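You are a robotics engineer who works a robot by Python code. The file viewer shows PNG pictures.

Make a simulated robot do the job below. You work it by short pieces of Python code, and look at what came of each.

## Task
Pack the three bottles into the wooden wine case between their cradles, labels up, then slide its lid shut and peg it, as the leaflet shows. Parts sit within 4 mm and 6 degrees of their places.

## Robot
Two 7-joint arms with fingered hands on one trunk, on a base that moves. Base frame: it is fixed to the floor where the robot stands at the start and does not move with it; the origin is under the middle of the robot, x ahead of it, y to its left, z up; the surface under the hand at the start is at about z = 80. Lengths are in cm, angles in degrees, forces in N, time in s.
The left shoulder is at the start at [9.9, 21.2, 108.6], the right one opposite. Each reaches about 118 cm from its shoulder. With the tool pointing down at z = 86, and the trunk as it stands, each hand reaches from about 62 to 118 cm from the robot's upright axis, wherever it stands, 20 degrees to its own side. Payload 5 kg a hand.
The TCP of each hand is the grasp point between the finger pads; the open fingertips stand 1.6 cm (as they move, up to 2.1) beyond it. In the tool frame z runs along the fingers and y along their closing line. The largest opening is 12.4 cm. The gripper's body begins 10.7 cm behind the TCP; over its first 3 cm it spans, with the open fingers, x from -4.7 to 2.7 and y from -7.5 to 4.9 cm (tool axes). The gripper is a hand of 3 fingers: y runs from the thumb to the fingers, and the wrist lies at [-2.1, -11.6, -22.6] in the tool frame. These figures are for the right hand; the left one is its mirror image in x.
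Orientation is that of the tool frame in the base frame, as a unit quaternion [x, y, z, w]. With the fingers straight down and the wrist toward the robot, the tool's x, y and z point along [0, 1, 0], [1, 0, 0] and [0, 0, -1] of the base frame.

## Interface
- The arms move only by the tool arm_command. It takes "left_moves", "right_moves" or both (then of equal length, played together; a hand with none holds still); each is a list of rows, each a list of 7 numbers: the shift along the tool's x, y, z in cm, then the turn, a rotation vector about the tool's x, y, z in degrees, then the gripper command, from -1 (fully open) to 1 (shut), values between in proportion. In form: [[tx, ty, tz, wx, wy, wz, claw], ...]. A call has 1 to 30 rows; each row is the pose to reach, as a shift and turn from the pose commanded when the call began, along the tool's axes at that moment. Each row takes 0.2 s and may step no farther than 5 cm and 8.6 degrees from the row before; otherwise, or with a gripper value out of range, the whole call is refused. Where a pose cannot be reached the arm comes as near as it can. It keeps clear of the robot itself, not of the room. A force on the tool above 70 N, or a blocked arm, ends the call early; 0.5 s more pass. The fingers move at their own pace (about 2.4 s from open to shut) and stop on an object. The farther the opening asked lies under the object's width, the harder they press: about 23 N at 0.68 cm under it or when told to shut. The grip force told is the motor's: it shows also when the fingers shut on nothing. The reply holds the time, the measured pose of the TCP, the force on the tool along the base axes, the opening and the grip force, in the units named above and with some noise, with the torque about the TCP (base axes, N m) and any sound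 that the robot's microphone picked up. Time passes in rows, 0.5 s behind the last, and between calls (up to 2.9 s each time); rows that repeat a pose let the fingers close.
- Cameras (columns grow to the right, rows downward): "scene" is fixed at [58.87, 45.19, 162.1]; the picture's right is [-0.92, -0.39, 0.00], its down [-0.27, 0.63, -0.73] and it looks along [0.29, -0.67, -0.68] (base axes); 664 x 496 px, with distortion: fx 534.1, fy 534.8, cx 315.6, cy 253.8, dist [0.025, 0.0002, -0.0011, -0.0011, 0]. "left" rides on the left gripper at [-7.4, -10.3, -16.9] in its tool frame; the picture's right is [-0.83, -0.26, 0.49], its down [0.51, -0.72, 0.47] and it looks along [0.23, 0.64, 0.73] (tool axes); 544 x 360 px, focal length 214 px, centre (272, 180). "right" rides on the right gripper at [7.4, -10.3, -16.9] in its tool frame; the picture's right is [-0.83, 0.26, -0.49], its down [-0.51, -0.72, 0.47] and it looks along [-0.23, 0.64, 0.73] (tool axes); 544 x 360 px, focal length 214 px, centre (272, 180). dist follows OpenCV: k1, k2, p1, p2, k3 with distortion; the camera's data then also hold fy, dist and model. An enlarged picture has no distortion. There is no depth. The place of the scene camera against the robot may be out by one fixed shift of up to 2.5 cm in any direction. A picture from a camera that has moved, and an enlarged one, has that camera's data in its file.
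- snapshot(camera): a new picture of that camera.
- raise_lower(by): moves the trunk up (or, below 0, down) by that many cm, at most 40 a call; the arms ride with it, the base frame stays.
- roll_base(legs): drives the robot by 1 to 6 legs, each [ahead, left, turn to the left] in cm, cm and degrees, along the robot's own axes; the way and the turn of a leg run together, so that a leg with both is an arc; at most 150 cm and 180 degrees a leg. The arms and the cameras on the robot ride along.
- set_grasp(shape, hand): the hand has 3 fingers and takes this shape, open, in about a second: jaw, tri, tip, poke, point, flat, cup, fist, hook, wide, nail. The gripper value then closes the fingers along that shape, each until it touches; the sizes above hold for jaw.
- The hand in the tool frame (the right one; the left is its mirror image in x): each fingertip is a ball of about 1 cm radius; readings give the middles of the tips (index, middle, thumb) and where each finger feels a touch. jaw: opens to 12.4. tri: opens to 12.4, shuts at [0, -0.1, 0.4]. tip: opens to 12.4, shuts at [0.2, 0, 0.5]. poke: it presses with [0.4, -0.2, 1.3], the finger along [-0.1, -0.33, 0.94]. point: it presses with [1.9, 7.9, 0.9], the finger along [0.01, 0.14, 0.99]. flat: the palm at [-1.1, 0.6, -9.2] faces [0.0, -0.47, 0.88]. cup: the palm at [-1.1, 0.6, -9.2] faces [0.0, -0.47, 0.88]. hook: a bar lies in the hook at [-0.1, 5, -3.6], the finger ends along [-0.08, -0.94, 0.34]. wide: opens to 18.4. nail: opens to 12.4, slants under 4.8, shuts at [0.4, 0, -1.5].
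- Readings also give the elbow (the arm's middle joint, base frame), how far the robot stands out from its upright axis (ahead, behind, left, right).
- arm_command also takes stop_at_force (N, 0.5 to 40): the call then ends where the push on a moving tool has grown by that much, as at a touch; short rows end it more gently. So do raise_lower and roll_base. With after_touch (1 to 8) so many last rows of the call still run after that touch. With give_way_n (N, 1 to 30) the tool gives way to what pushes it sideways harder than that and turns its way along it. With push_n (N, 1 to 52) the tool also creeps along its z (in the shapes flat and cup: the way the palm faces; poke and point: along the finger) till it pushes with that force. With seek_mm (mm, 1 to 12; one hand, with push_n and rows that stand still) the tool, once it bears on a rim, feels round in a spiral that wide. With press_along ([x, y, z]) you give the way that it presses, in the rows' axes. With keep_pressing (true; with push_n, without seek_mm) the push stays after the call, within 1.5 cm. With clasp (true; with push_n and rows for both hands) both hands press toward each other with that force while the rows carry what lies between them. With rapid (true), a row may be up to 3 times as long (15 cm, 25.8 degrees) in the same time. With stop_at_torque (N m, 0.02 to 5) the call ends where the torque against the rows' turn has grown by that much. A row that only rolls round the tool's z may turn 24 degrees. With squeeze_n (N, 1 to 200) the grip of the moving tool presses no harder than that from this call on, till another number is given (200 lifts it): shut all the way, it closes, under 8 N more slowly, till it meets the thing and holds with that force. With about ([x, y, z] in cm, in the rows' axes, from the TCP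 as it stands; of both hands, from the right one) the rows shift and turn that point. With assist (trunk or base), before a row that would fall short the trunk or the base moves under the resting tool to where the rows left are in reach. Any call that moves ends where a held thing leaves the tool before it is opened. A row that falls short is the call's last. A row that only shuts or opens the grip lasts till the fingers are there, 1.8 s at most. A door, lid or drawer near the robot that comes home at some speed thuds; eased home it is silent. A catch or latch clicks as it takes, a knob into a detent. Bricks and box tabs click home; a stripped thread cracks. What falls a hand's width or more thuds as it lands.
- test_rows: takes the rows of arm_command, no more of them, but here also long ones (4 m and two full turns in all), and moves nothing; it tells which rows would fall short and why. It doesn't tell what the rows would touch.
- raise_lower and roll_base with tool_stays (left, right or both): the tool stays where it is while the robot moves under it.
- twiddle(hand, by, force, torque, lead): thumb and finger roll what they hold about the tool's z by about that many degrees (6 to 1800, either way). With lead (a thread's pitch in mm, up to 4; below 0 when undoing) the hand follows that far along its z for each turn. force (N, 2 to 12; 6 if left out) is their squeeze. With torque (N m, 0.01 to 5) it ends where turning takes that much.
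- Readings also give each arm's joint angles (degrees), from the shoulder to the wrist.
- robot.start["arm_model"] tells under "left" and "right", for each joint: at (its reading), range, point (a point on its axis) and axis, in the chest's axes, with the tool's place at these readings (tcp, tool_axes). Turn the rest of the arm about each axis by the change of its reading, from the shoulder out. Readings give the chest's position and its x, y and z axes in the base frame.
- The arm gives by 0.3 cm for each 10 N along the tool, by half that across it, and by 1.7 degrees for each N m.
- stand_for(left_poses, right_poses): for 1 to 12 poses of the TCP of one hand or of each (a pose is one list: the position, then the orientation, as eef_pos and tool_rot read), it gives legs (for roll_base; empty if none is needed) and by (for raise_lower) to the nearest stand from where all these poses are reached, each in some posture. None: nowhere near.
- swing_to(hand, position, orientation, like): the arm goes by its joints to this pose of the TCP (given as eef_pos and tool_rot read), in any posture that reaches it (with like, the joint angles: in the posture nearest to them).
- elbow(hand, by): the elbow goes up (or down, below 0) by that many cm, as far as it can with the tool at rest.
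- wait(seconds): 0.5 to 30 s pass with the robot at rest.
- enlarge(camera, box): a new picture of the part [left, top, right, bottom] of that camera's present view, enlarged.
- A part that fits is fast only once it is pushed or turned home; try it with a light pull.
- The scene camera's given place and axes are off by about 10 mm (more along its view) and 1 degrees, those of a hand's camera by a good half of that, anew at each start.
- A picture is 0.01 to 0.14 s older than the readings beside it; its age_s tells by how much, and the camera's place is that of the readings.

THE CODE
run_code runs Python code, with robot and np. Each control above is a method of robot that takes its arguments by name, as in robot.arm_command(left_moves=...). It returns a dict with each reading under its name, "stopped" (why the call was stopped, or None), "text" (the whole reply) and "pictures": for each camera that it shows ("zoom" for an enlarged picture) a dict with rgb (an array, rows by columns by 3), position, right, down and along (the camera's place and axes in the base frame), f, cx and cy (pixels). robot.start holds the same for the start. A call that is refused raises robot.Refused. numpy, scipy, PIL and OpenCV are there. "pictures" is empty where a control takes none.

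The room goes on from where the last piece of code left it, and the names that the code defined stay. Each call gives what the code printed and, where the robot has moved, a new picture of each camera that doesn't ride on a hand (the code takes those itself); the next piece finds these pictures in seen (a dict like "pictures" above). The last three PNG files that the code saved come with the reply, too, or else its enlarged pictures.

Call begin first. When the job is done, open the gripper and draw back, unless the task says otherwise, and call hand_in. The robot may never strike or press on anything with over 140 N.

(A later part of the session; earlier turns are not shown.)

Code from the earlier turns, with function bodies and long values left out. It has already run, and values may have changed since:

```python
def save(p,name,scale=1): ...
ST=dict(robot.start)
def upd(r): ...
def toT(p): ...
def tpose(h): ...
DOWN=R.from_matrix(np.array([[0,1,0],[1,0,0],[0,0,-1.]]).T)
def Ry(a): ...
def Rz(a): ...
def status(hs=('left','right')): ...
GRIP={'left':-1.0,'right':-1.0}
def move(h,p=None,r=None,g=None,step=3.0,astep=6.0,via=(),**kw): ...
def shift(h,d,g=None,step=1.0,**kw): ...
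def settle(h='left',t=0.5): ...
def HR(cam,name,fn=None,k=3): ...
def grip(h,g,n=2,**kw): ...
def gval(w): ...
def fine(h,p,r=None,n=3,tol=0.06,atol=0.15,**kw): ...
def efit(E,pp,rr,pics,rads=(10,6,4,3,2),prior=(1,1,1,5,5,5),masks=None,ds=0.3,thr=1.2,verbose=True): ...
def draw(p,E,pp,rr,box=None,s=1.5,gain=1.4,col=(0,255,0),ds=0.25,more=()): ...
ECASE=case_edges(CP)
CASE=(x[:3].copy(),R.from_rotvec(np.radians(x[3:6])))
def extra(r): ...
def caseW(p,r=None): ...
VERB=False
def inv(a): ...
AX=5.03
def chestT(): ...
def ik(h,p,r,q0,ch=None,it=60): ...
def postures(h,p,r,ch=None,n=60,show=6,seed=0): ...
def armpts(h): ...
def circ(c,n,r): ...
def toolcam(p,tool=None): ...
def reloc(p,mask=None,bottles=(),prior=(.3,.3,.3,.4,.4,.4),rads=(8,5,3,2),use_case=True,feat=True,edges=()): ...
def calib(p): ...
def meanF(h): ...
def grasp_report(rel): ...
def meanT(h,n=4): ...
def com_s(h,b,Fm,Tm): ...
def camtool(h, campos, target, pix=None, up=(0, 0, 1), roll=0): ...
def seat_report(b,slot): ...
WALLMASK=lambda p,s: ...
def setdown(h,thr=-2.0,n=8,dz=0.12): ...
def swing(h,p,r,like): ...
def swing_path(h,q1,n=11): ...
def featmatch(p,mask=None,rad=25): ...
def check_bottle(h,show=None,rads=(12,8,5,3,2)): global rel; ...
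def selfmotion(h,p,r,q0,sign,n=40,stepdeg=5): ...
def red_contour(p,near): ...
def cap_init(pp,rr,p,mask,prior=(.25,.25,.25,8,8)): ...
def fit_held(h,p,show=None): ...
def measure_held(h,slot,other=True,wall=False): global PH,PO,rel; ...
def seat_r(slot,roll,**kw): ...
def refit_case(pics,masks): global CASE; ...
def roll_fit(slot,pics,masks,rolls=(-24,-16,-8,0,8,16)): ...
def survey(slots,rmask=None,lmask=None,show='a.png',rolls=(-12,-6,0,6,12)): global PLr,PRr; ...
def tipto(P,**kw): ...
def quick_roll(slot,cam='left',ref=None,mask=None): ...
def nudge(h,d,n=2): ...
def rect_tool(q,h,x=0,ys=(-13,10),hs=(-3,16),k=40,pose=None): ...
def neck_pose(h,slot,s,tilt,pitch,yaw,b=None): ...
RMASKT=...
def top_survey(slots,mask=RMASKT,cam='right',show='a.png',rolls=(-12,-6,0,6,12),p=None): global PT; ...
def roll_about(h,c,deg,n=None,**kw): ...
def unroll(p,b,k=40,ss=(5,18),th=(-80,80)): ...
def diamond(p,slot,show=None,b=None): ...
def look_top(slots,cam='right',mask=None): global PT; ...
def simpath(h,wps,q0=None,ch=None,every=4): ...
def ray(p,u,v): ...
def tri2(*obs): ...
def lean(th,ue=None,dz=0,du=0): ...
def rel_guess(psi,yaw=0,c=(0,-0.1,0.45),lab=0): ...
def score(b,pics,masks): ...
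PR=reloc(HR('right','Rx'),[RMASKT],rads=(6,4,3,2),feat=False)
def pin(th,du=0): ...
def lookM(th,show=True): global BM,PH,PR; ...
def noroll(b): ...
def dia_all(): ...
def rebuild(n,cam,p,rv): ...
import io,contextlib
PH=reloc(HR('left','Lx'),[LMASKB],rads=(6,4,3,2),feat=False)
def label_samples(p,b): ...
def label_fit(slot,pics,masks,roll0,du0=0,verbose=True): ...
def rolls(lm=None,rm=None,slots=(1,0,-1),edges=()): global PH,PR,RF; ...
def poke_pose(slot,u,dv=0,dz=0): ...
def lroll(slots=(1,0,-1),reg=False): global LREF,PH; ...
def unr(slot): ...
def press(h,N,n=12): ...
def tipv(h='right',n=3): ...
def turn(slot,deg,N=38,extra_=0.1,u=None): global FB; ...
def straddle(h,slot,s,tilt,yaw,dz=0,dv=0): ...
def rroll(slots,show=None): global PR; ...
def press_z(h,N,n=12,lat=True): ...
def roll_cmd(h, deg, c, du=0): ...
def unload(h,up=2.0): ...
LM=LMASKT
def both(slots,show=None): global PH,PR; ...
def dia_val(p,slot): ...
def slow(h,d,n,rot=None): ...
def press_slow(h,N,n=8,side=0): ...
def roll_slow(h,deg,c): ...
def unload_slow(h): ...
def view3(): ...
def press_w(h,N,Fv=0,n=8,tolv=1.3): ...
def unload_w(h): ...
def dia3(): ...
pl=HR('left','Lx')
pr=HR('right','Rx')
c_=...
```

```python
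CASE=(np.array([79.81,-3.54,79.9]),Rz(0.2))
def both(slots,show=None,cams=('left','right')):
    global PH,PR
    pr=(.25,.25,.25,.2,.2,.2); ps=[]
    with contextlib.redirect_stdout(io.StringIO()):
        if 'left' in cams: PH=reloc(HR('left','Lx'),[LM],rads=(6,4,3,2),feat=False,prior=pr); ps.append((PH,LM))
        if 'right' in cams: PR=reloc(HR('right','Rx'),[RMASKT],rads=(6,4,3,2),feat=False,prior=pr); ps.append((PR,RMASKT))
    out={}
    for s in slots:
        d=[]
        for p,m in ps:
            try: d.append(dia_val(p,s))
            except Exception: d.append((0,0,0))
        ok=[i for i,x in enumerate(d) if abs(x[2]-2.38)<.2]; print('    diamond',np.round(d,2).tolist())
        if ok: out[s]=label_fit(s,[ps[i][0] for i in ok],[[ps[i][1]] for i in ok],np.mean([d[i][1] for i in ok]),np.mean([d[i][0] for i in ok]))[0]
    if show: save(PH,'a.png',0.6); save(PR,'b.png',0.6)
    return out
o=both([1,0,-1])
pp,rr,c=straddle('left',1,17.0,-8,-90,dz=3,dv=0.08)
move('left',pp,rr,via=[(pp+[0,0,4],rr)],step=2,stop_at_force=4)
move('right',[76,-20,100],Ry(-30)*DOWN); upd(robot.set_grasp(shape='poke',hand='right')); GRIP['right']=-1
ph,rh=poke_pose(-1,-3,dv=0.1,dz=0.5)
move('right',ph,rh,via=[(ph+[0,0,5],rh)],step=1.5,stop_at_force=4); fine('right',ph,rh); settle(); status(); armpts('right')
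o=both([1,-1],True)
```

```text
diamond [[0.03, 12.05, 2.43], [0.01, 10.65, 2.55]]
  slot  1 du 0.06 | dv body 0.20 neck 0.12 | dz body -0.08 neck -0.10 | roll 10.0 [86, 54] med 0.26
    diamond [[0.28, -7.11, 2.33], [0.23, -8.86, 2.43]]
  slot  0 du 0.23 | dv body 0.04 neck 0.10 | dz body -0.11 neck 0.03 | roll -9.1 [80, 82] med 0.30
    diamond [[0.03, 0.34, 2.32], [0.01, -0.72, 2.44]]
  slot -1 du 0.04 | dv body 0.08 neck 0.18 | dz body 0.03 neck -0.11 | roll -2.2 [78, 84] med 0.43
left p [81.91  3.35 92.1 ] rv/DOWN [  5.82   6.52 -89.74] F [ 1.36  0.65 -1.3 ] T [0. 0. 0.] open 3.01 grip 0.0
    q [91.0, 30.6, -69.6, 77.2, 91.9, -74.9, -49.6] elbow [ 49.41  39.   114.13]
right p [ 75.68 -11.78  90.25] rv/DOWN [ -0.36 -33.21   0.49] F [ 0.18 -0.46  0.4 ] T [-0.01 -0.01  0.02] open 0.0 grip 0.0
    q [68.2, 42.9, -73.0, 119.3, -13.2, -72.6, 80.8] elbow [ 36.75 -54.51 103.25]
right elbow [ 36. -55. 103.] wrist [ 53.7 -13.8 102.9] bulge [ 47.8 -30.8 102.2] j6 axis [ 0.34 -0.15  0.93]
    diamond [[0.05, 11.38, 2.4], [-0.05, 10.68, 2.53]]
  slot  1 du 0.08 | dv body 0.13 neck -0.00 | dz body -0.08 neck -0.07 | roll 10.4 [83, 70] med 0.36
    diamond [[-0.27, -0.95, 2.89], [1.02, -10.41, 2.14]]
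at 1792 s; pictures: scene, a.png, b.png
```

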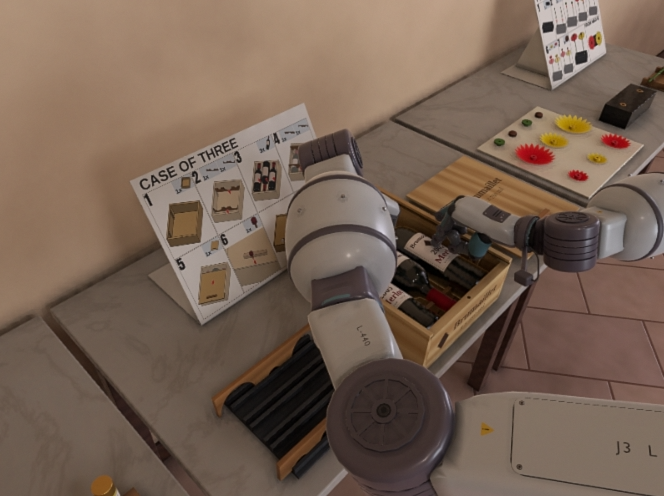

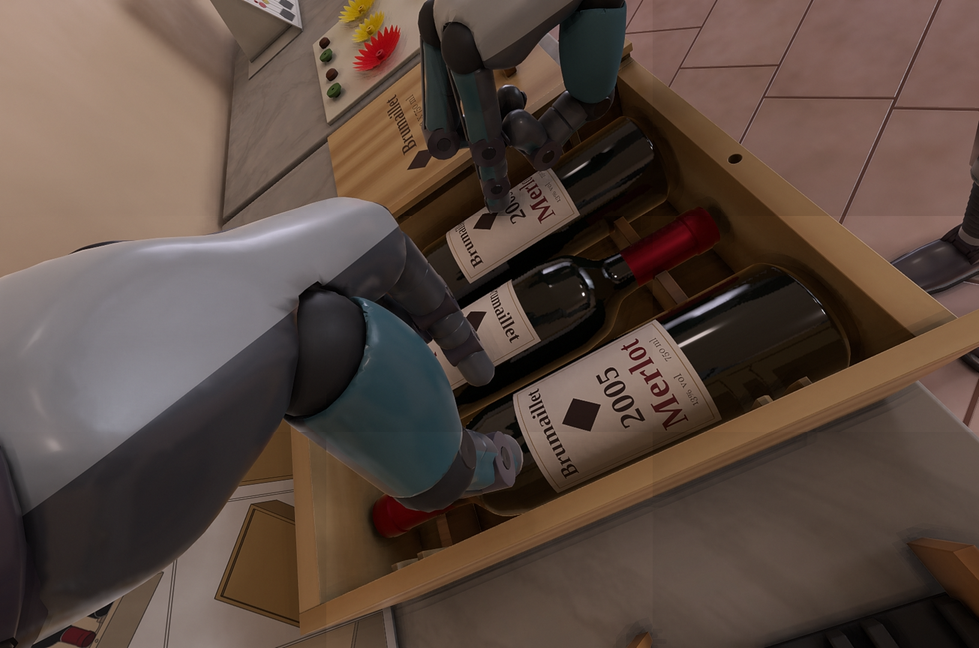

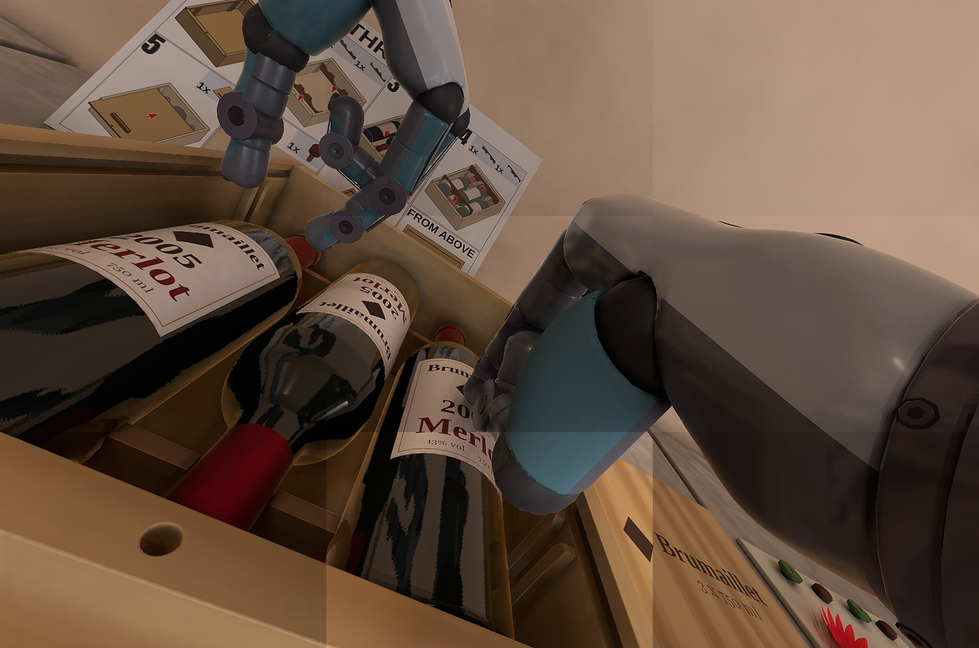

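```python
ph,rh=poke_pose(-1,-4.5,dv=0.12,dz=0.3); move('right',ph,rh,step=0.5); fine('right',ph,rh); FRB=meanF('right')
pp,rr,c=straddle('left',1,17.0,-10,-90,dz=0.6,dv=0.1)
move('left',pp,rr,step=0.8,stop_at_force=3); fine('left',pp,rr); FB=meanF('left')
with contextlib.redirect_stdout(io.StringIO()): shift('right',[0,0,-1.0],step=0.06,stop_at_force=1.2)
def hold(N=8):
    r0=tpose('right')[1]; r=upd(robot.arm_command(right_moves=[[0,0,0,0,0,0,GRIP['right']]]*8,push_n=N,press_along=list(map(float,r0.inv().apply([0,0,-1]))),keep_pressing=True)); extra(r); print('  hold',meanF('right')-FRB,ST['right_touch'])
hold(); o=both([1,-1],cams=('left',))
with contextlib.redirect_stdout(io.StringIO()): shift('left',rr.apply([0,0,1.1]),step=0.06,stop_at_force=1.2)
press_w('left',6); press_w('left',28,0); print(toT(ST['right_mean force'])-FRB); o=both([1,-1],cams=('left',)); c=caseW([2,8.1,AX-0.1])
for i in range(7):
    roll_slow('left',-1.6,c); press_w('left',28,0,n=2,tolv=2.5); print('   holder',toT(ST['right_mean force'])-FRB); o=both([1,-1],cams=('left',))
    if 1 not in o or o[1][5]<1.2: break
status('left'); save(PH,'a.png',0.6)
```

```text
>> right_still pressing with: 8
  hold [ 1.08 -0.64  8.18] [[0.28, -0.35, 0.97], None, None]
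    diamond [[0.0, 11.42, 2.4]]
  slot  1 du 0.08 | dv body 0.11 neck 0.01 | dz body -0.24 neck 0.03 | roll 9.4 [80] med 0.16
    diamond [[-0.05, -0.95, 2.26]]
  slot -1 du 0.01 | dv body 0.16 neck 0.10 | dz body -0.12 neck -0.10 | roll -6.0 [74] med 0.12
  >> right_still pressing with: 8
  >> right_still pressing with: 8
  >> right_still pressing with: 8
  press [-1.04 -0.09  6.76] [None, None, [0.07, -1.83, 0.99]] 2.92
  >> right_still pressing with: 8
  >> right_still pressing with: 8
  >> right_still pressing with: 8
  >> right_still pressing with: 8
  >> right_still pressing with: 8
  >> right_still pressing with: 8
  >> right_still pressing with: 8
  press [-0.47  0.79 27.78] [[-0.21, 1.94, 1.03], None, [0.21, -2.07, 1.02]] 3.12
[ 0.54 -0.69  8.19]
    diamond [[0.02, 12.1, 2.39]]
  slot  1 du 0.09 | dv body 0.11 neck 0.00 | dz body -0.23 neck 0.01 | roll 10.1 [79] med 0.16
    diamond [[0.04, -2.36, 2.23]]
  slot -1 du 0.09 | dv body 0.11 neck 0.12 | dz body -0.12 neck -0.14 | roll -7.2 [70] med 0.08
  >> right_still pressing with: 8
  rolled [ -0.46  -5.91 -24.37] T [ 0.52 -0.02  0.06]
  >> right_still pressing with: 8
  press [-0.99  0.28 27.37] [[-0.16, 1.96, 0.99], None, [0.1, -2.17, 0.88]] 3.15
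   holder [ 0.32 -0.7   7.29]
    diamond [[0.01, 12.01, 2.39]]
  slot  1 du 0.09 | dv body 0.11 neck -0.00 | dz body -0.24 neck 0.01 | roll 10.1 [80] med 0.14
    diamond [[0.03, -2.48, 2.25]]
  slot -1 du 0.09 | dv body 0.10 neck 0.11 | dz body -0.13 neck -0.14 | roll -7.3 [70] med 0.10
  >> right_still pressing with: 8
  rolled [ -0.45  -6.05 -25.26] T [ 0.5  -0.04  0.02]
  press [-1.2  -0.55 26.25] [[-0.18, 2.01, 0.94], None, [0.06, -2.21, 0.91]] 3.19
   holder [ 0.77 -0.44  7.88]
    diamond [[0.01, 12.05, 2.4]]
  slot  1 du 0.08 | dv body 0.11 neck 0.01 | dz body -0.23 neck -0.01 | roll 10.1 [98] med 0.15
    diamond [[0.04, -2.48, 2.25]]
  slot -1 du 0.09 | dv body 0.11 neck 0.11 | dz body -0.12 neck -0.15 | roll -7.3 [72] med 0.11
  >> right_still pressing with: 8
  rolled [ -0.65  -8.18 -27.27] T [ 0.61 -0.03  0.05]
  press [-1.08  0.23 28.2 ] [[-0.23, 1.97, 1.0], None, [0.08, -2.31, 0.83]] 3.23
   holder [ 0.77 -0.22  7.36]
    diamond [[0.02, 12.04, 2.4]]
  slot  1 du 0.09 | dv body 0.12 neck 0.00 | dz body -0.24 neck -0.01 | roll 10.1 [98] med 0.15
    diamond [[0.12, -36.06, 2.51]]
  slot -1 du 0.07 | dv body 0.02 neck -0.09 | dz body -0.01 neck -0.21 | roll -37.3 [21] med 0.16
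  >> right_still pressing with: 8
  rolled [ -0.1   -9.25 -25.11] T [0.44 0.   0.03]
  press [-0.52  1.71 26.89] [[-0.16, 4.39, -0.96], None, [0.07, -2.26, 0.8]] 3.13
   holder [ 0.32 -0.69  7.58]
    diamond [[0.02, 11.95, 2.4]]
  slot  1 du 0.09 | dv body 0.12 neck 0.00 | dz body -0.24 neck -0.01 | roll 10.1 [98] med 0.16
    diamond [[0.11, -36.48, 2.33]]
  slot -1 du 0.10 | dv body 0.08 neck -0.04 | dz body -0.12 neck -0.02 | roll -38.8 [21] med 0.18
  >> right_still pressing with: 8
  rolled [ -0.88 -11.64 -24.65] T [ 0.12  0.02 -0.02]
  >> right_still pressing with: 8
  press [ 0.55  0.7  26.68] [[-0.21, 4.39, -0.85], None, [0.16, -2.4, 1.0]] 3.07
   holder [ 0.03 -0.69  8.04]
    diamond [[0.06, 14.75, 2.43]]
  slot  1 du 0.09 | dv body 0.08 neck 0.20 | dz body -0.15 neck -0.10 | roll 12.3 [58] med 0.17
    diamond [[0.07, -1.82, 2.25]]
  slot -1 du 0.11 | dv body 0.25 neck 0.23 | dz body -0.02 neck -0.07 | roll -7.3 [68] med 0.10
  >> right_still pressing with: 8
  rolled [ -0.24 -10.18 -26.55] T [-0.43  0.03 -0.02]
  press [-0.46  0.7  28.09] [[-0.35, 4.21, -0.71], None, [0.07, -2.42, 1.03]] 2.91
   holder [ 0.3  -0.93  7.25]
    diamond [[0.02, 12.29, 2.4]]
  slot  1 du 0.09 | dv body 0.11 neck 0.05 | dz body -0.26 neck 0.02 | roll 10.1 [74] med 0.12
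    diamond [[0.04, -3.12, 2.27]]
  slot -1 du 0.10 | dv body 0.13 neck 0.12 | dz body -0.11 neck -0.14 | roll -8.0 [68] med 0.11
  >> right_still pressing with: 8
  rolled [  1.42 -12.17 -26.22] T [-0.83  0.03  0.02]
  press [ 0.71  2.28 29.  ] [[-0.28, 4.17, -0.76], None, [0.15, -2.39, 1.0]] 2.82
   holder [ 0.14 -1.02  7.53]
    diamond [[0.01, 12.36, 2.41]]
  slot  1 du 0.09 | dv body 0.11 neck 0.05 | dz body -0.26 neck 0.02 | roll 10.2 [74] med 0.12
    diamond [[0.04, -3.07, 2.26]]
  slot -1 du 0.09 | dv body 0.16 neck 0.11 | dz body -0.11 neck -0.14 | roll -8.1 [68] med 0.10
left p [81.72  3.13 88.5 ] rv/DOWN [ 16.31  14.89 -89.07] F [ 0.79  2.36 28.1 ] T [-0.78  0.06  0.1 ] open 2.82 grip 0.8
    q [92.5, 26.7, -75.2, 75.6, 82.8, -77.7, -45.1] elbow [ 50.91  36.31 114.38]
at 1875 s; pictures: scene, a.png
```

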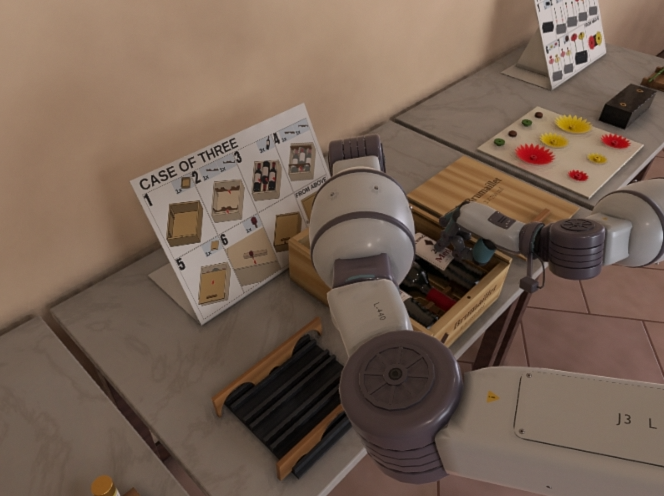

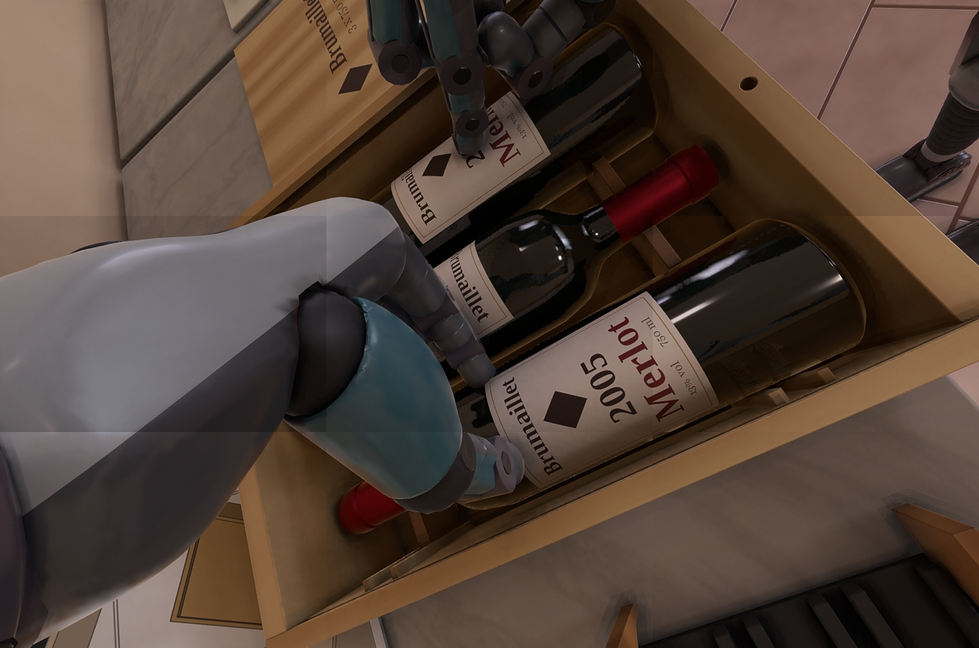

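```python
def extra(r):
    keys=set(robot.start.keys())
    ls=[l for l in r['text'].split('\n') if l.split(':')[0] not in keys and 'joints allow' not in l and 'still pressing' not in l and (VERB or ('_touch' not in l and 'mean force' not in l))]
    if ls: print('  >>',' | '.join(ls))
    for h in('left','right'):
        if h+'_touch' not in r: ST[h+'_touch']=None
unload_w('left')
FBs={}
def wrench(h,n=3):
    F=[];T=[];P=[]
    for i in range(n): F.append(meanF(h)); T.append(toT(ST[h+'_ft_torque'])); P.append(tpose(h)[0])
    return np.mean(F,0),np.mean(T,0)*100,np.mean(P,0)
def drive(h,c,n=2):
    F,T,P=wrench(h,n); F=F-FBs[h][0]; T=T-FBs[h][1]; tq=(T+np.cross(P-c,F))[0]
    print('  %s F'%h,F.round(1),'drive toward +V %.0f Ncm'%tq,'open',ST[h+'_opening'],'grip',ST[h+'_grip_force'],ST[h+'_touch']); return F,tq
pp,rr,c=straddle('left',1,17.0,-9.5,-90,dz=0.6,dv=0.17)
move('left',pp,rr,via=[(pp+[0,0,1.5],rr)],step=0.8,astep=3,stop_at_force=3); fine('left',pp,rr); FBs['left']=wrench('left'); FB=FBs['left'][0]
with contextlib.redirect_stdout(io.StringIO()): shift('left',rr.apply([0,0,1.1]),step=0.06,stop_at_force=1.2)
cL=caseW([2,8.13,AX-0.1]); drive('left',cL)
press_w('left',10,-1.5); drive('left',cL); press_w('left',26,-2); drive('left',cL)
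grip('left',1,6,squeeze_n=10); drive('left',cL); o=both([1,-1],cams=('left',)); save(PH,'a.png',0.6)
```

```text
>> stopped in row 8 (left hand): the held thing left the tool; the commanded pose is now the measured one
  left F [-0.2 -0.4  0.4] drive toward +V 1 Ncm open 3.09 grip 0.0 [[-0.05, 2.09, 1.32], None, None]
  press [-0.9  -0.93  9.7 ] [[-0.07, 2.01, 1.02], None, [-0.01, -2.21, 1.1]] 3.26
  left F [-0.5 -0.9  8.9] drive toward +V -1 Ncm open 3.26 grip 0.1 [[-0.13, 2.06, 0.99], None, [-0.01, -2.16, 1.17]]
  press [-1.04 -1.57 25.52] [[-0.09, 1.96, 0.84], None, [0.12, -2.32, 0.94]] 3.34
  left F [-0.8 -1.7 25.7] drive toward +V 11 Ncm open 2.97 grip 0.1 [[-0.1, 2.04, 0.93], None, [0.06, -2.38, 0.97]]
left opening 3.28 grip 5.1 tips [[-0.13, 2.46, 0.55], [1.39, -0.4, -6.33], [0.1, -2.77, 0.25]] 
  left F [-1.  -3.2 24.7] drive toward +V 14 Ncm open 3.28 grip 5.3 [[-0.05, 1.92, 0.93], None, [0.16, -2.41, 0.96]]
    diamond [[0.03, 11.78, 2.39]]
  slot  1 du 0.09 | dv body 0.11 neck 0.02 | dz body -0.22 neck 0.01 | roll 9.7 [79] med 0.16
    diamond [[0.07, -5.37, 2.13]]
at 1961 s; pictures: scene, a.png
```

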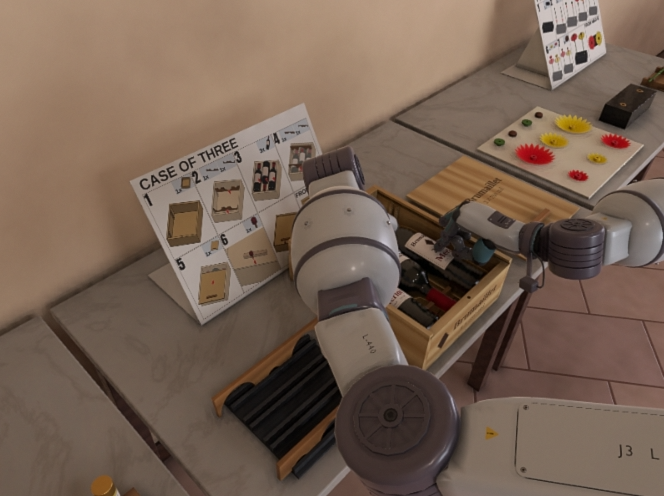

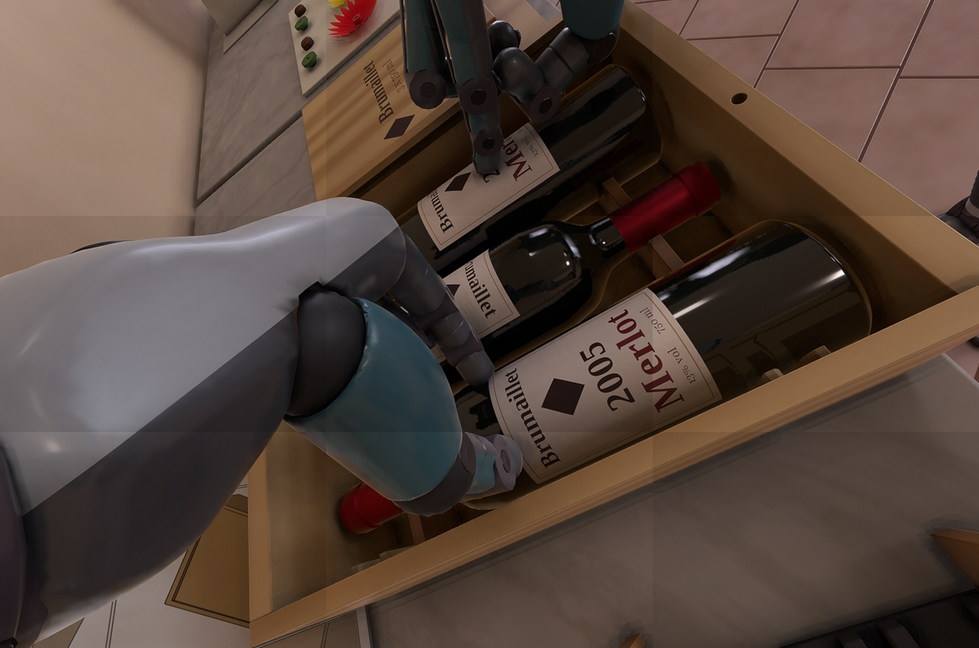

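```python
press_w('left',29,4,n=5,tolv=1.0); drive('left',cL); o=both([1],cams=('left',))
for i in range(5):
    roll_slow('left',-1.4,cL); F_,tq=drive('left',cL)
    if abs(F_[1]-4)>2 or abs(F_[2]-29)>2.5: press_w('left',29,4,n=2,tolv=1.5); drive('left',cL)
    o=both([1],cams=('left',))
    if 1 not in o or o[1][5]<1.0: break
status('left'); save(PH,'a.png',0.6)
```

```text
press [ 0.05  1.7  27.88] [[-0.16, 1.59, 0.89], None, [-0.05, -2.78, 1.04]] 3.33
  left F [ 0.   2.2 29.8] drive toward +V 14 Ncm open 3.33 grip 5.0 [[-0.09, 1.6, 0.81], None, [0.08, -2.8, 1.03]]
    diamond [[0.03, 14.37, 2.4]]
  slot  1 du 0.06 | dv body -0.08 neck 0.28 | dz body -0.13 neck -0.09 | roll 12.5 [61] med 0.28
  rolled [  0.68  -8.84 -29.97] T [ 0.57 -0.03  0.12]
  left F [ 0.6  2.6 31. ] drive toward +V 5 Ncm open 3.38 grip 4.7 [[-0.19, 1.42, 0.79], None, [0.08, -2.77, 1.03]]
    diamond [[0.0, 11.52, 2.39]]
  slot  1 du 0.08 | dv body 0.10 neck 0.00 | dz body -0.25 neck 0.02 | roll 9.6 [80] med 0.14
  rolled [  0.17  -9.06 -27.06] T [ 0.5  -0.01  0.07]
  left F [-0.2  2.9 28.5] drive toward +V 3 Ncm open 3.36 grip 4.8 [[-0.19, 1.42, 0.82], None, [0.0, -2.82, 1.06]]
    diamond [[0.01, 11.05, 2.39]]
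  slot  1 du 0.08 | dv body 0.09 neck -0.01 | dz body -0.25 neck 0.02 | roll 9.3 [79] med 0.14
  rolled [  0.84  -9.36 -24.72] T [ 0.51 -0.01  0.07]
  left F [ 0.2  3.2 26.3] drive toward +V -4 Ncm open 3.3 grip 5.0 [[-0.27, 1.4, 0.8], None, [0.02, -2.93, 1.02]]
  press [-1.37  2.18 27.61] [[-0.14, 1.44, 0.82], None, [0.18, -2.89, 0.94]] 3.34
  left F [-0.2  2.8 28.2] drive toward +V -1 Ncm open 3.34 grip 5.3 [[-0.26, 1.38, 0.79], None, [0.1, -3.0, 0.97]]
    diamond [[0.01, 10.41, 2.4]]
  slot  1 du 0.08 | dv body 0.07 neck -0.03 | dz body -0.23 neck -0.02 | roll 9.2 [100] med 0.16
  rolled [  1.01  -9.79 -26.2 ] T [ 0.51 -0.03  0.04]
  left F [ 0.6  2.3 28.1] drive toward +V -8 Ncm open 3.34 grip 5.3 [[-0.23, 1.41, 0.76], None, [0.11, -2.97, 1.02]]
    diamond [[-0.01, 10.16, 2.4]]
  slot  1 du 0.07 | dv body 0.06 neck -0.04 | dz body -0.24 neck -0.02 | roll 9.1 [100] med 0.16
  rolled [  1.31 -13.4  -28.74] T [0.16 0.04 0.07]
  left F [ 0.5  4.4 31. ] drive toward +V -54 Ncm open 3.29 grip 4.8 [[-0.14, 1.17, 0.8], None, [0.12, -3.04, 1.04]]
    diamond [[-0.01, 10.22, 2.41]]
  slot  1 du 0.06 | dv body 0.06 neck -0.04 | dz body -0.25 neck -0.01 | roll 9.2 [99] med 0.16
left p [81.94  2.67 88.24] rv/DOWN [ 13.65  12.61 -88.89] F [ 1.    4.27 30.4 ] T [0.19 0.02 0.08] open 3.29 grip 4.8
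    q [90.9, 26.9, -73.2, 75.0, 83.9, -76.5, -46.2] elbow [ 50.47  36.14 113.4 ]
at 2001 s; pictures: scene, a.png
```

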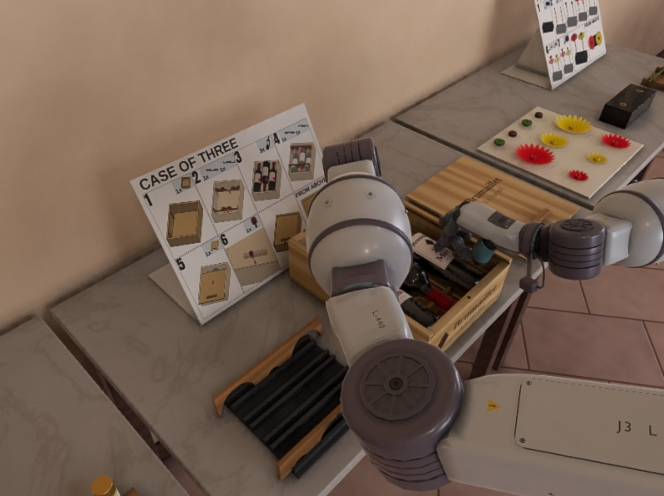

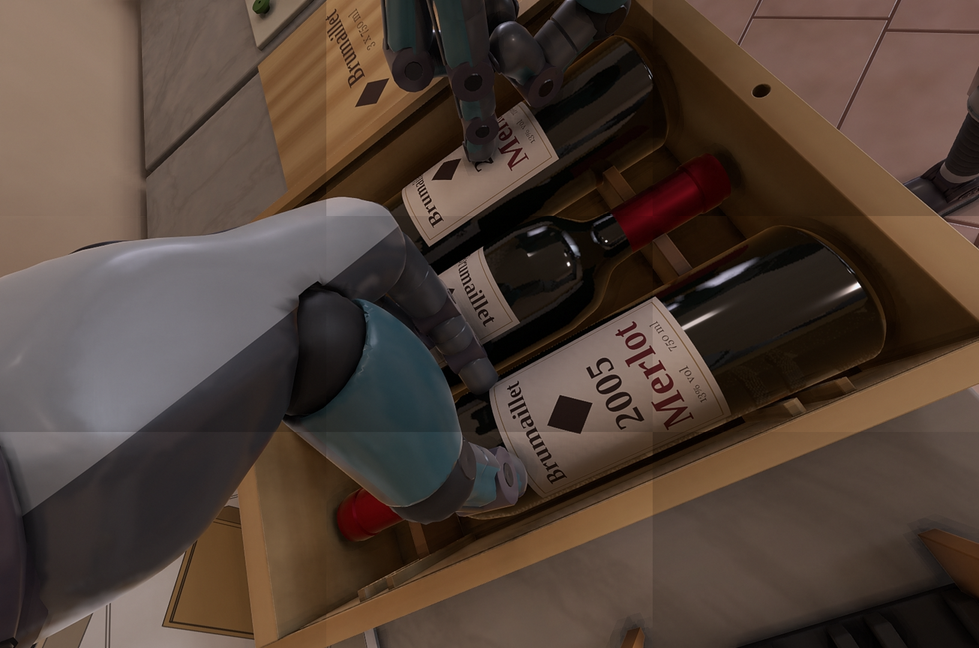

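```python
press_w('left',12,0,n=4); grip('left',gval(3.3),3,squeeze_n=200); unload_w('left')
pp,rr,c=straddle('left',1,17.0,-9,-90,dz=0.6,dv=0.1)
move('left',pp,rr,via=[(pp+[0,0,1.5],rr)],step=0.8,astep=3,stop_at_force=3); fine('left',pp,rr); FBs['left']=wrench('left'); FB=FBs['left'][0]
with contextlib.redirect_stdout(io.StringIO()): shift('left',rr.apply([0,0,1.1]),step=0.06,stop_at_force=1.2)
press_w('left',10,-1.0); drive('left',cL); press_w('left',26,-1); drive('left',cL)
grip('left',gval(2.8),4); drive('left',cL); o=both([1],cams=('left',))
for i in range(3):
    roll_slow('left',-1.5,cL); F_,tq=drive('left',cL); o=both([1],cams=('left',))
    if 1 not in o or o[1][5]<1.0: break
status('left'); save(PH,'a.png',0.5)
```

```text
press [ 0.88 -0.37 15.6 ] [[-0.2, 1.45, 0.9], None, [0.1, -2.75, 1.02]] 3.15
left opening 3.04 grip 0.0 tips [[-0.19, 2.29, 0.6], [1.38, -0.51, -6.47], [0.0, -3.04, 0.38]] 
  >> stopped in row 8 (left hand): the held thing left the tool; the commanded pose is now the measured one
  press [-0.05 -0.83  8.85] [[-0.09, 2.08, 0.98], None, [0.0, -2.22, 1.14]] 3.27
  left F [-0.3 -0.5  8. ] drive toward +V -3 Ncm open 3.1 grip 0.2 [[-0.1, 2.09, 1.12], None, [0.03, -2.21, 1.1]]
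  press [-0.42 -1.12 26.4 ] [[-0.06, 2.09, 0.91], None, [0.1, -2.42, 1.12]] 3.28
  left F [-0.5 -1.7 25.6] drive toward +V 11 Ncm open 3.4 grip 0.1 [[-0.06, 2.16, 0.87], None, [0.03, -2.41, 1.15]]
left opening 3.47 grip 5.0 tips [[-0.09, 2.64, 0.52], [1.2, -0.49, -6.15], [0.0, -2.79, 0.35]] 
  left F [-0.4 -2.  25.5] drive toward +V 14 Ncm open 3.47 grip 5.5 [[-0.06, 1.92, 0.8], None, [0.04, -2.44, 1.16]]
    diamond [[0.04, 11.32, 2.4]]
  slot  1 du 0.09 | dv body 0.10 neck -0.05 | dz body -0.18 neck 0.01 | roll 9.9 [78] med 0.14
  rolled [ -1.82  -3.28 -25.41] T [0.25 0.05 0.02]
  left F [-1.8 -1.3 25.2] drive toward +V 1 Ncm open 3.52 grip 4.5 [[-0.2, 1.97, 0.79], None, [0.01, -2.39, 1.02]]
    diamond [[0.03, 11.16, 2.4]]
  slot  1 du 0.09 | dv body 0.10 neck -0.06 | dz body -0.21 neck -0.00 | roll 9.7 [77] med 0.15
  rolled [  1.33  -3.53 -25.25] T [0.13 0.01 0.06]
  left F [ 0.8 -1.6 25.3] drive toward +V -6 Ncm open 3.56 grip 4.9 [[-0.06, 1.99, 0.83], None, [-0.04, -2.41, 1.0]]
    diamond [[0.01, 10.75, 2.4]]
  slot  1 du 0.08 | dv body 0.09 neck -0.06 | dz body -0.23 neck 0.01 | roll 9.4 [79] med 0.13
  rolled [ -0.36  -3.7  -22.86] T [0.08 0.01 0.04]
  left F [-0.3 -1.8 23.4] drive toward +V -12 Ncm open 3.56 grip 4.7 [[-0.17, 1.92, 0.79], None, [0.06, -2.49, 1.05]]
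    diamond [[0.0, 10.38, 2.4]]
  slot  1 du 0.07 | dv body 0.08 neck -0.07 | dz body -0.25 neck 0.02 | roll 9.2 [79] med 0.13
left p [82.    3.37 88.64] rv/DOWN [ 10.91   9.7  -89.55] F [-0.01 -2.69 23.6 ] T [0.11 0.03 0.03] open 3.56 grip 4.7
    q [88.9, 28.3, -70.0, 75.6, 85.3, -75.9, -49.0] elbow [ 49.55  37.4  112.17]
at 2102 s; pictures: scene, a.png
```

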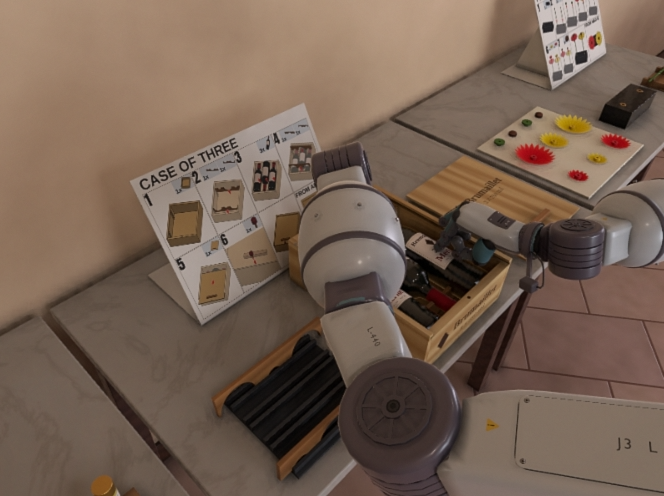

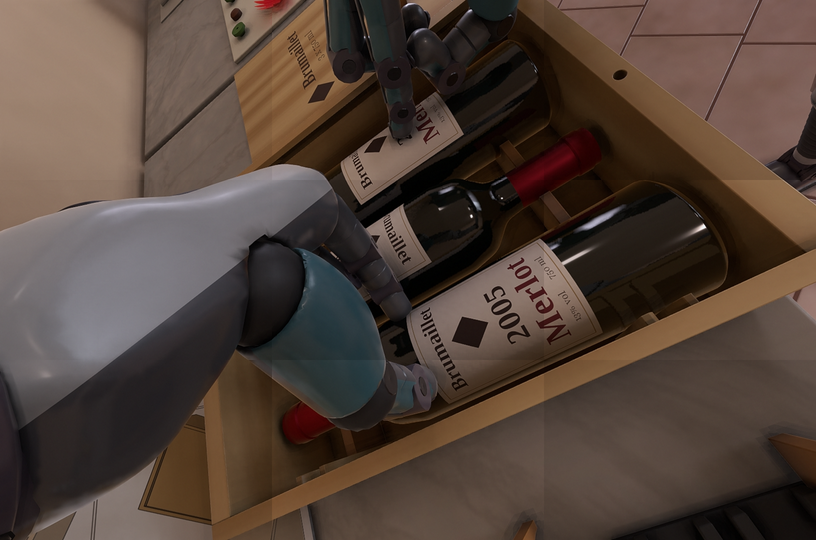

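```python
press_w('left',29,5,n=6,tolv=1.0); drive('left',cL); o=both([1],cams=('left',))
for i in range(4):
    roll_slow('left',-1.3,cL); F_,tq=drive('left',cL); o=both([1],cams=('left',))
    if 1 not in o or o[1][5]<1.0 or ST['left_touch'][0][1]>3.5: break
status('left'); save(PH,'a.png',0.5)
```

```text
press [-0.28  3.79 28.15] [[-0.18, 1.53, 0.78], None, [-0.02, -2.94, 1.06]] 3.56
  left F [-0.3  5.  27.8] drive toward +V 9 Ncm open 3.56 grip 4.9 [[-0.21, 1.53, 0.76], None, [-0.03, -2.79, 0.99]]
    diamond [[0.01, 10.45, 2.4]]
  slot  1 du 0.08 | dv body 0.08 neck -0.06 | dz body -0.23 neck -0.01 | roll 9.3 [99] med 0.16
  rolled [  0.73 -12.54 -25.13] T [ 0.48 -0.01  0.04]
  left F [ 0.6  5.3 27.7] drive toward +V -20 Ncm open 3.56 grip 5.2 [[-0.19, 1.66, 0.82], None, [0.03, -2.93, 0.95]]
    diamond [[0.0, 10.23, 2.4]]
  slot  1 du 0.07 | dv body 0.07 neck -0.06 | dz body -0.24 neck -0.02 | roll 9.2 [100] med 0.15
  rolled [  1.31 -13.53 -26.88] T [0.21 0.01 0.11]
  left F [ 0.8  5.8 29.6] drive toward +V -47 Ncm open 3.52 grip 5.0 [[-0.31, 4.02, -0.69], None, [0.06, -3.03, 0.94]]
    diamond [[-0.0, 10.28, 2.4]]
  slot  1 du 0.07 | dv body 0.07 neck -0.06 | dz body -0.24 neck -0.02 | roll 9.2 [99] med 0.18
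left p [81.95  2.97 88.31] rv/DOWN [ 12.99  11.85 -89.19] F [-0.11  5.98 29.9 ] T [ 0.22 -0.    0.04] open 3.52 grip 5.0
    q [89.6, 26.9, -71.2, 75.0, 83.3, -77.1, -47.2] elbow [ 49.88  36.6  112.83]
at 2127 s; pictures: scene, a.png
```

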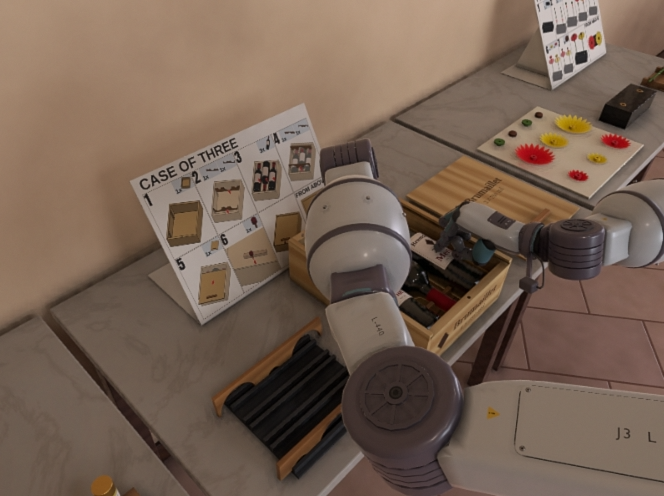

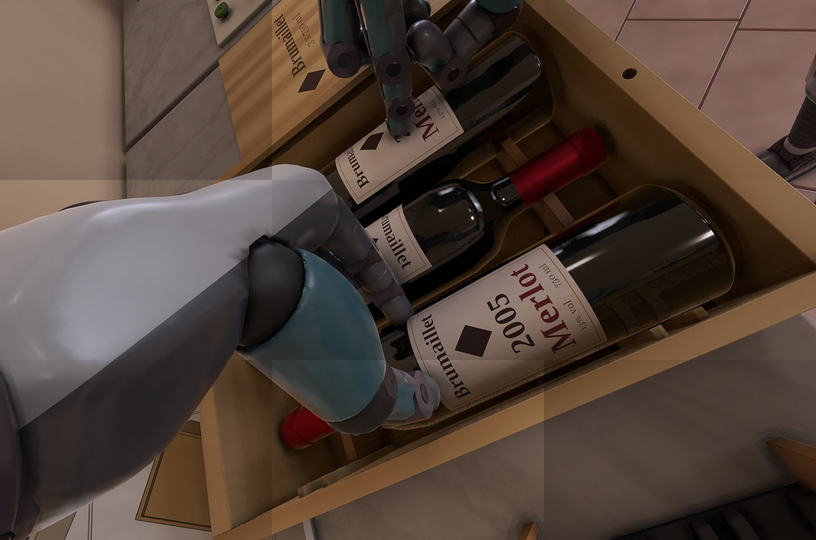

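```python
roll_slow('left',4,cL); press_w('left',12,0,n=5); grip('left',gval(3.3),3); unload_w('left')
FB=FRB; unload_w('right'); move('right',[78,-24,100],Ry(-20)*DOWN)
upd(robot.set_grasp(shape='tip',hand='right')); GRIP['right']=-1; grip('right',gval(4.6),3)
move('right',[80,-24,100],Ry(-15)*Rz(20)*DOWN)
grip('left',gval(1.9),3); t=np.array(ST['left_fingertips']); print('half angle',np.degrees(np.arcsin((t[0,1]-t[2,1])/2/4.62)))
pp,rr,c=straddle('left',1,17.2,-6,-90,dz=0.6,dv=0.15)
move('left',pp,rr,via=[(pp+[0,0,1.5],rr)],step=0.8,astep=3,stop_at_force=3); fine('left',pp,rr); FBs['left']=wrench('left'); FB=FBs['left'][0]
o=both([1,0,-1])
with contextlib.redirect_stdout(io.StringIO()): shift('left',rr.apply([0,0,1.1]),step=0.06,stop_at_force=1.2)
press_w('left',10,-1.0); drive('left',cL); press_w('left',34,-2); drive('left',cL)
grip('left',gval(1.3),4); drive('left',cL); o=both([1]); save(PR,'a.png',0.6)
```

```text
rolled [  0.23 -10.69 -25.32] T [ 0.76 -0.02  0.08]
  press [ 1.01  1.38 13.74] [[-0.21, 1.9, 0.96], None, [0.02, -2.62, 1.02]] 3.49
left opening 3.15 grip 0.0 tips [[-0.1, 2.71, 0.61], [1.29, -0.44, -6.2], [-0.03, -2.94, 0.35]] 
  >> stopped in row 6 (left hand): the held thing left the tool; the commanded pose is now the measured one
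right opening 4.41 grip 0.1 tips [[0.09, 3.16, 0.55], [-1.33, -0.4, -5.7], [-0.06, -3.36, 0.35]] 
left opening 1.83 grip 0.1 tips [[-0.17, 1.82, 0.49], [1.35, -0.41, -5.61], [-0.02, -1.97, 0.42]] 
half angle 24.21571291574335
    diamond [[0.04, 10.63, 2.39], [0.06, 9.47, 2.46]]
  slot  1 du 0.07 | dv body -0.09 neck -0.10 | dz body -0.01 neck -0.04 | roll 12.1 [79, 54] med 0.33
    diamond [[0.05, -8.27, 1.72], [0.28, -9.67, 2.41]]
  slot  0 du 0.36 | dv body 0.04 neck 0.15 | dz body -0.19 neck -0.14 | roll -8.7 [82] med 0.15
    diamond [[0.07, -6.22, 2.14], [0.11, -8.79, 2.42]]
  slot -1 du 0.27 | dv body 0.23 neck 0.39 | dz body -0.25 neck -0.22 | roll -11.7 [86] med 0.37
  press [-0.53 -1.16  9.3 ] [[-0.23, 1.97, 1.61], None, [0.01, -1.84, 1.18]] 2.25
  left F [-0.9 -0.9  9.1] drive toward +V -1 Ncm open 2.25 grip 5.1 [[-0.34, 1.94, 1.67], None, [-0.05, -1.86, 1.2]]
  press [ 0.19 -1.55 31.76] [[0.22, 1.93, 1.49], None, [-0.14, -2.2, 1.44]] 2.38
  left F [ 0.2 -1.5 31.8] drive toward +V 10 Ncm open 2.38 grip 5.4 [[0.11, 1.91, 1.49], None, [-0.09, -2.29, 1.38]]
left opening 2.38 grip 5.0 tips [[-0.13, 1.95, 0.51], [1.16, -0.55, -6.21], [0.03, -2.11, 0.34]] 
  left F [ 0.1 -1.6 31.6] drive toward +V 7 Ncm open 2.38 grip 5.1 [[0.17, 1.94, 1.51], None, [-0.09, -2.32, 1.37]]
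    diamond [[0.03, 11.27, 2.39], [0.1, 10.3, 2.5]]
  slot  1 du 0.08 | dv body -0.04 neck -0.06 | dz body -0.02 neck -0.02 | roll 12.1 [78, 51] med 0.34
at 2257 s; pictures: scene, a.png
```

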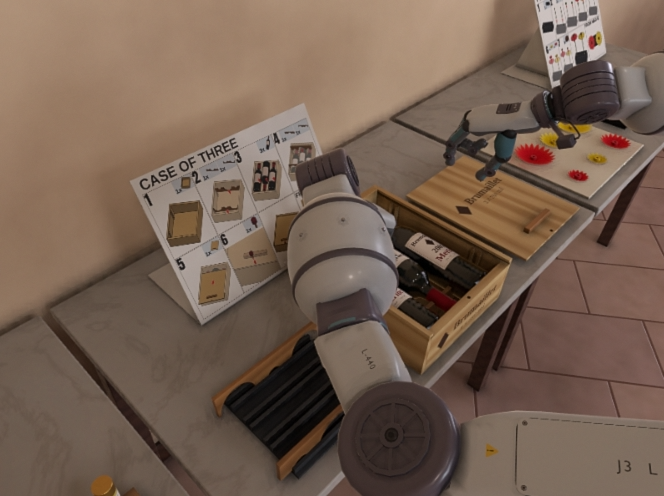

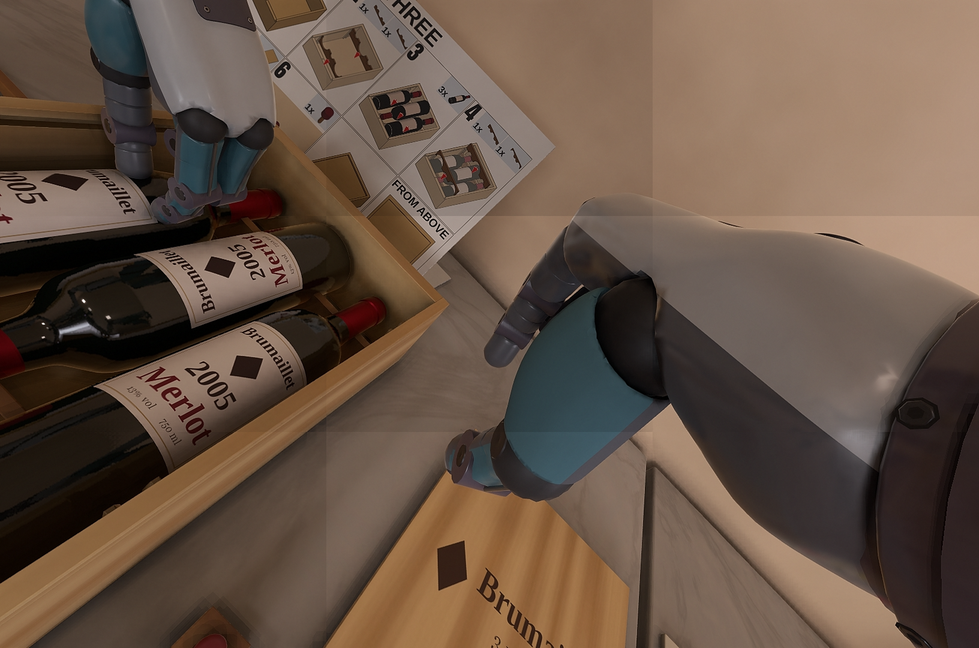

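```python
for i in range(9):
    roll_slow('left',-1.8,cL); F_,tq=drive('left',cL)
    if F_[2]<30: press_w('left',33,F_[1],n=1,tolv=5)
    o=both([1])
    if 1 not in o or o[1][5]<1.5 or ST['left_touch'][0][1]>3.2: break
status('left'); save(PR,'a.png',0.5)
```

```text
rolled [  0.49  -2.03 -29.85] T [ 0.17 -0.01 -0.05]
  left F [ 0.4 -2.4 29.6] drive toward +V -1 Ncm open 2.4 grip 4.8 [[0.17, 1.83, 1.37], None, [0.01, -2.12, 1.15]]
  press [ 0.32 -2.78 29.68] [[0.15, 1.76, 1.36], None, [-0.06, -2.16, 1.34]] 2.44
    diamond [[0.02, 10.91, 2.39], [0.03, 9.81, 2.48]]
  slot  1 du 0.08 | dv body 0.08 neck -0.06 | dz body -0.11 neck -0.03 | roll 10.4 [79, 51] med 0.23
  rolled [  0.78  -3.15 -31.66] T [ 0.13  0.01 -0.02]
  left F [ 0.2 -2.3 31.9] drive toward +V -11 Ncm open 2.47 grip 5.7 [[0.05, 1.74, 1.28], None, [0.09, -2.16, 1.09]]
    diamond [[0.02, 10.03, 2.39], [0.09, 8.84, 2.45]]
  slot  1 du 0.07 | dv body 0.03 neck -0.07 | dz body -0.05 neck -0.03 | roll 10.6 [75, 46] med 0.24
  rolled [  1.39  -4.79 -31.53] T [ 0.11 -0.05  0.01]
  left F [ 0.9 -1.8 32.2] drive toward +V -25 Ncm open 2.49 grip 5.1 [[0.08, 1.59, 1.3], None, [-0.01, -2.14, 1.02]]
    diamond [[-0.0, 8.07, 2.39], [0.0, 7.08, 2.42]]
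  slot  1 du 0.05 | dv body -0.02 neck -0.05 | dz body -0.07 neck -0.05 | roll 8.8 [78, 53] med 0.28
  rolled [  1.68  -3.56 -31.42] T [ 0.01 -0.04  0.02]
  left F [ 1.2 -3.8 31.5] drive toward +V -33 Ncm open 2.51 grip 5.4 [[0.1, 1.56, 1.26], None, [-0.03, -2.06, 0.97]]
    diamond [[-0.01, 6.87, 2.4], [0.0, 5.94, 2.42]]
  slot  1 du 0.05 | dv body -0.04 neck -0.05 | dz body -0.09 neck -0.01 | roll 7.6 [79, 53] med 0.25
  rolled [  0.72  -5.   -31.97] T [ 0.01 -0.01  0.01]
  left F [ 0.6 -3.6 31.9] drive toward +V -38 Ncm open 2.52 grip 5.4 [[-0.07, 1.44, 1.25], None, [0.0, -2.13, 0.98]]
    diamond [[-0.0, 6.64, 2.39], [0.14, 5.72, 2.41]]
  slot  1 du 0.05 | dv body -0.04 neck -0.04 | dz body -0.01 neck -0.04 | roll 8.1 [91, 42] med 0.21
  rolled [  1.05  -6.22 -32.17] T [ 0.09 -0.02  0.04]
  left F [ 0.6 -2.9 32.7] drive toward +V -37 Ncm open 2.53 grip 5.2 [[-0.05, 1.44, 1.13], None, [-0.02, -2.17, 1.03]]
    diamond [[-0.0, 7.1, 2.4], [0.01, 5.67, 2.42]]
  slot  1 du 0.06 | dv body 0.01 neck 0.01 | dz body -0.15 neck 0.01 | roll 6.7 [101, 51] med 0.25
  rolled [  1.11  -6.43 -31.7 ] T [0.05 0.04 0.04]
  left F [ 0.6 -3.6 32. ] drive toward +V -40 Ncm open 2.52 grip 5.0 [[-0.2, 1.34, 1.24], None, [-0.01, -2.3, 1.05]]
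    diamond [[-0.0, 6.25, 2.4], [-0.04, 5.5, 2.41]]
  slot  1 du 0.06 | dv body -0.02 neck -0.05 | dz body -0.19 neck 0.11 | roll 6.5 [100, 44] med 0.32
  rolled [  1.13  -7.33 -30.47] T [0.01 0.05 0.04]
  left F [ 0.8 -3.8 31.3] drive toward +V -43 Ncm open 2.52 grip 5.2 [[-0.19, 1.25, 1.26], None, [-0.02, -2.45, 0.97]]
    diamond [[0.01, 7.5, 2.42], [0.02, 5.4, 2.42]]
  slot  1 du 0.06 | dv body 0.08 neck 0.07 | dz body -0.07 neck -0.08 | roll 6.7 [76, 54] med 0.27
  rolled [  1.2   -8.59 -30.27] T [0.15 0.04 0.08]
  left F [ 0.9 -3.8 31.4] drive toward +V -39 Ncm open 2.56 grip 5.4 [[-0.34, 1.19, 1.09], None, [0.02, -2.48, 1.0]]
    diamond [[-0.07, 8.31, 2.38], [0.04, 5.26, 2.42]]
  slot  1 du -0.00 | dv body -0.18 neck 0.11 | dz body 0.09 neck -0.13 | roll 8.1 [41, 52] med 0.34
left p [82.04  2.45 88.47] rv/DOWN [ 17.92  17.04 -88.55] F [ 1.44 -3.63 30.5 ] T [0.15 0.04 0.06] open 2.56 grip 5.4
    q [91.7, 24.4, -73.4, 73.9, 79.5, -80.8, -44.1] elbow [ 51.58  34.11 113.51]
at 2296 s; pictures: scene, a.png
```

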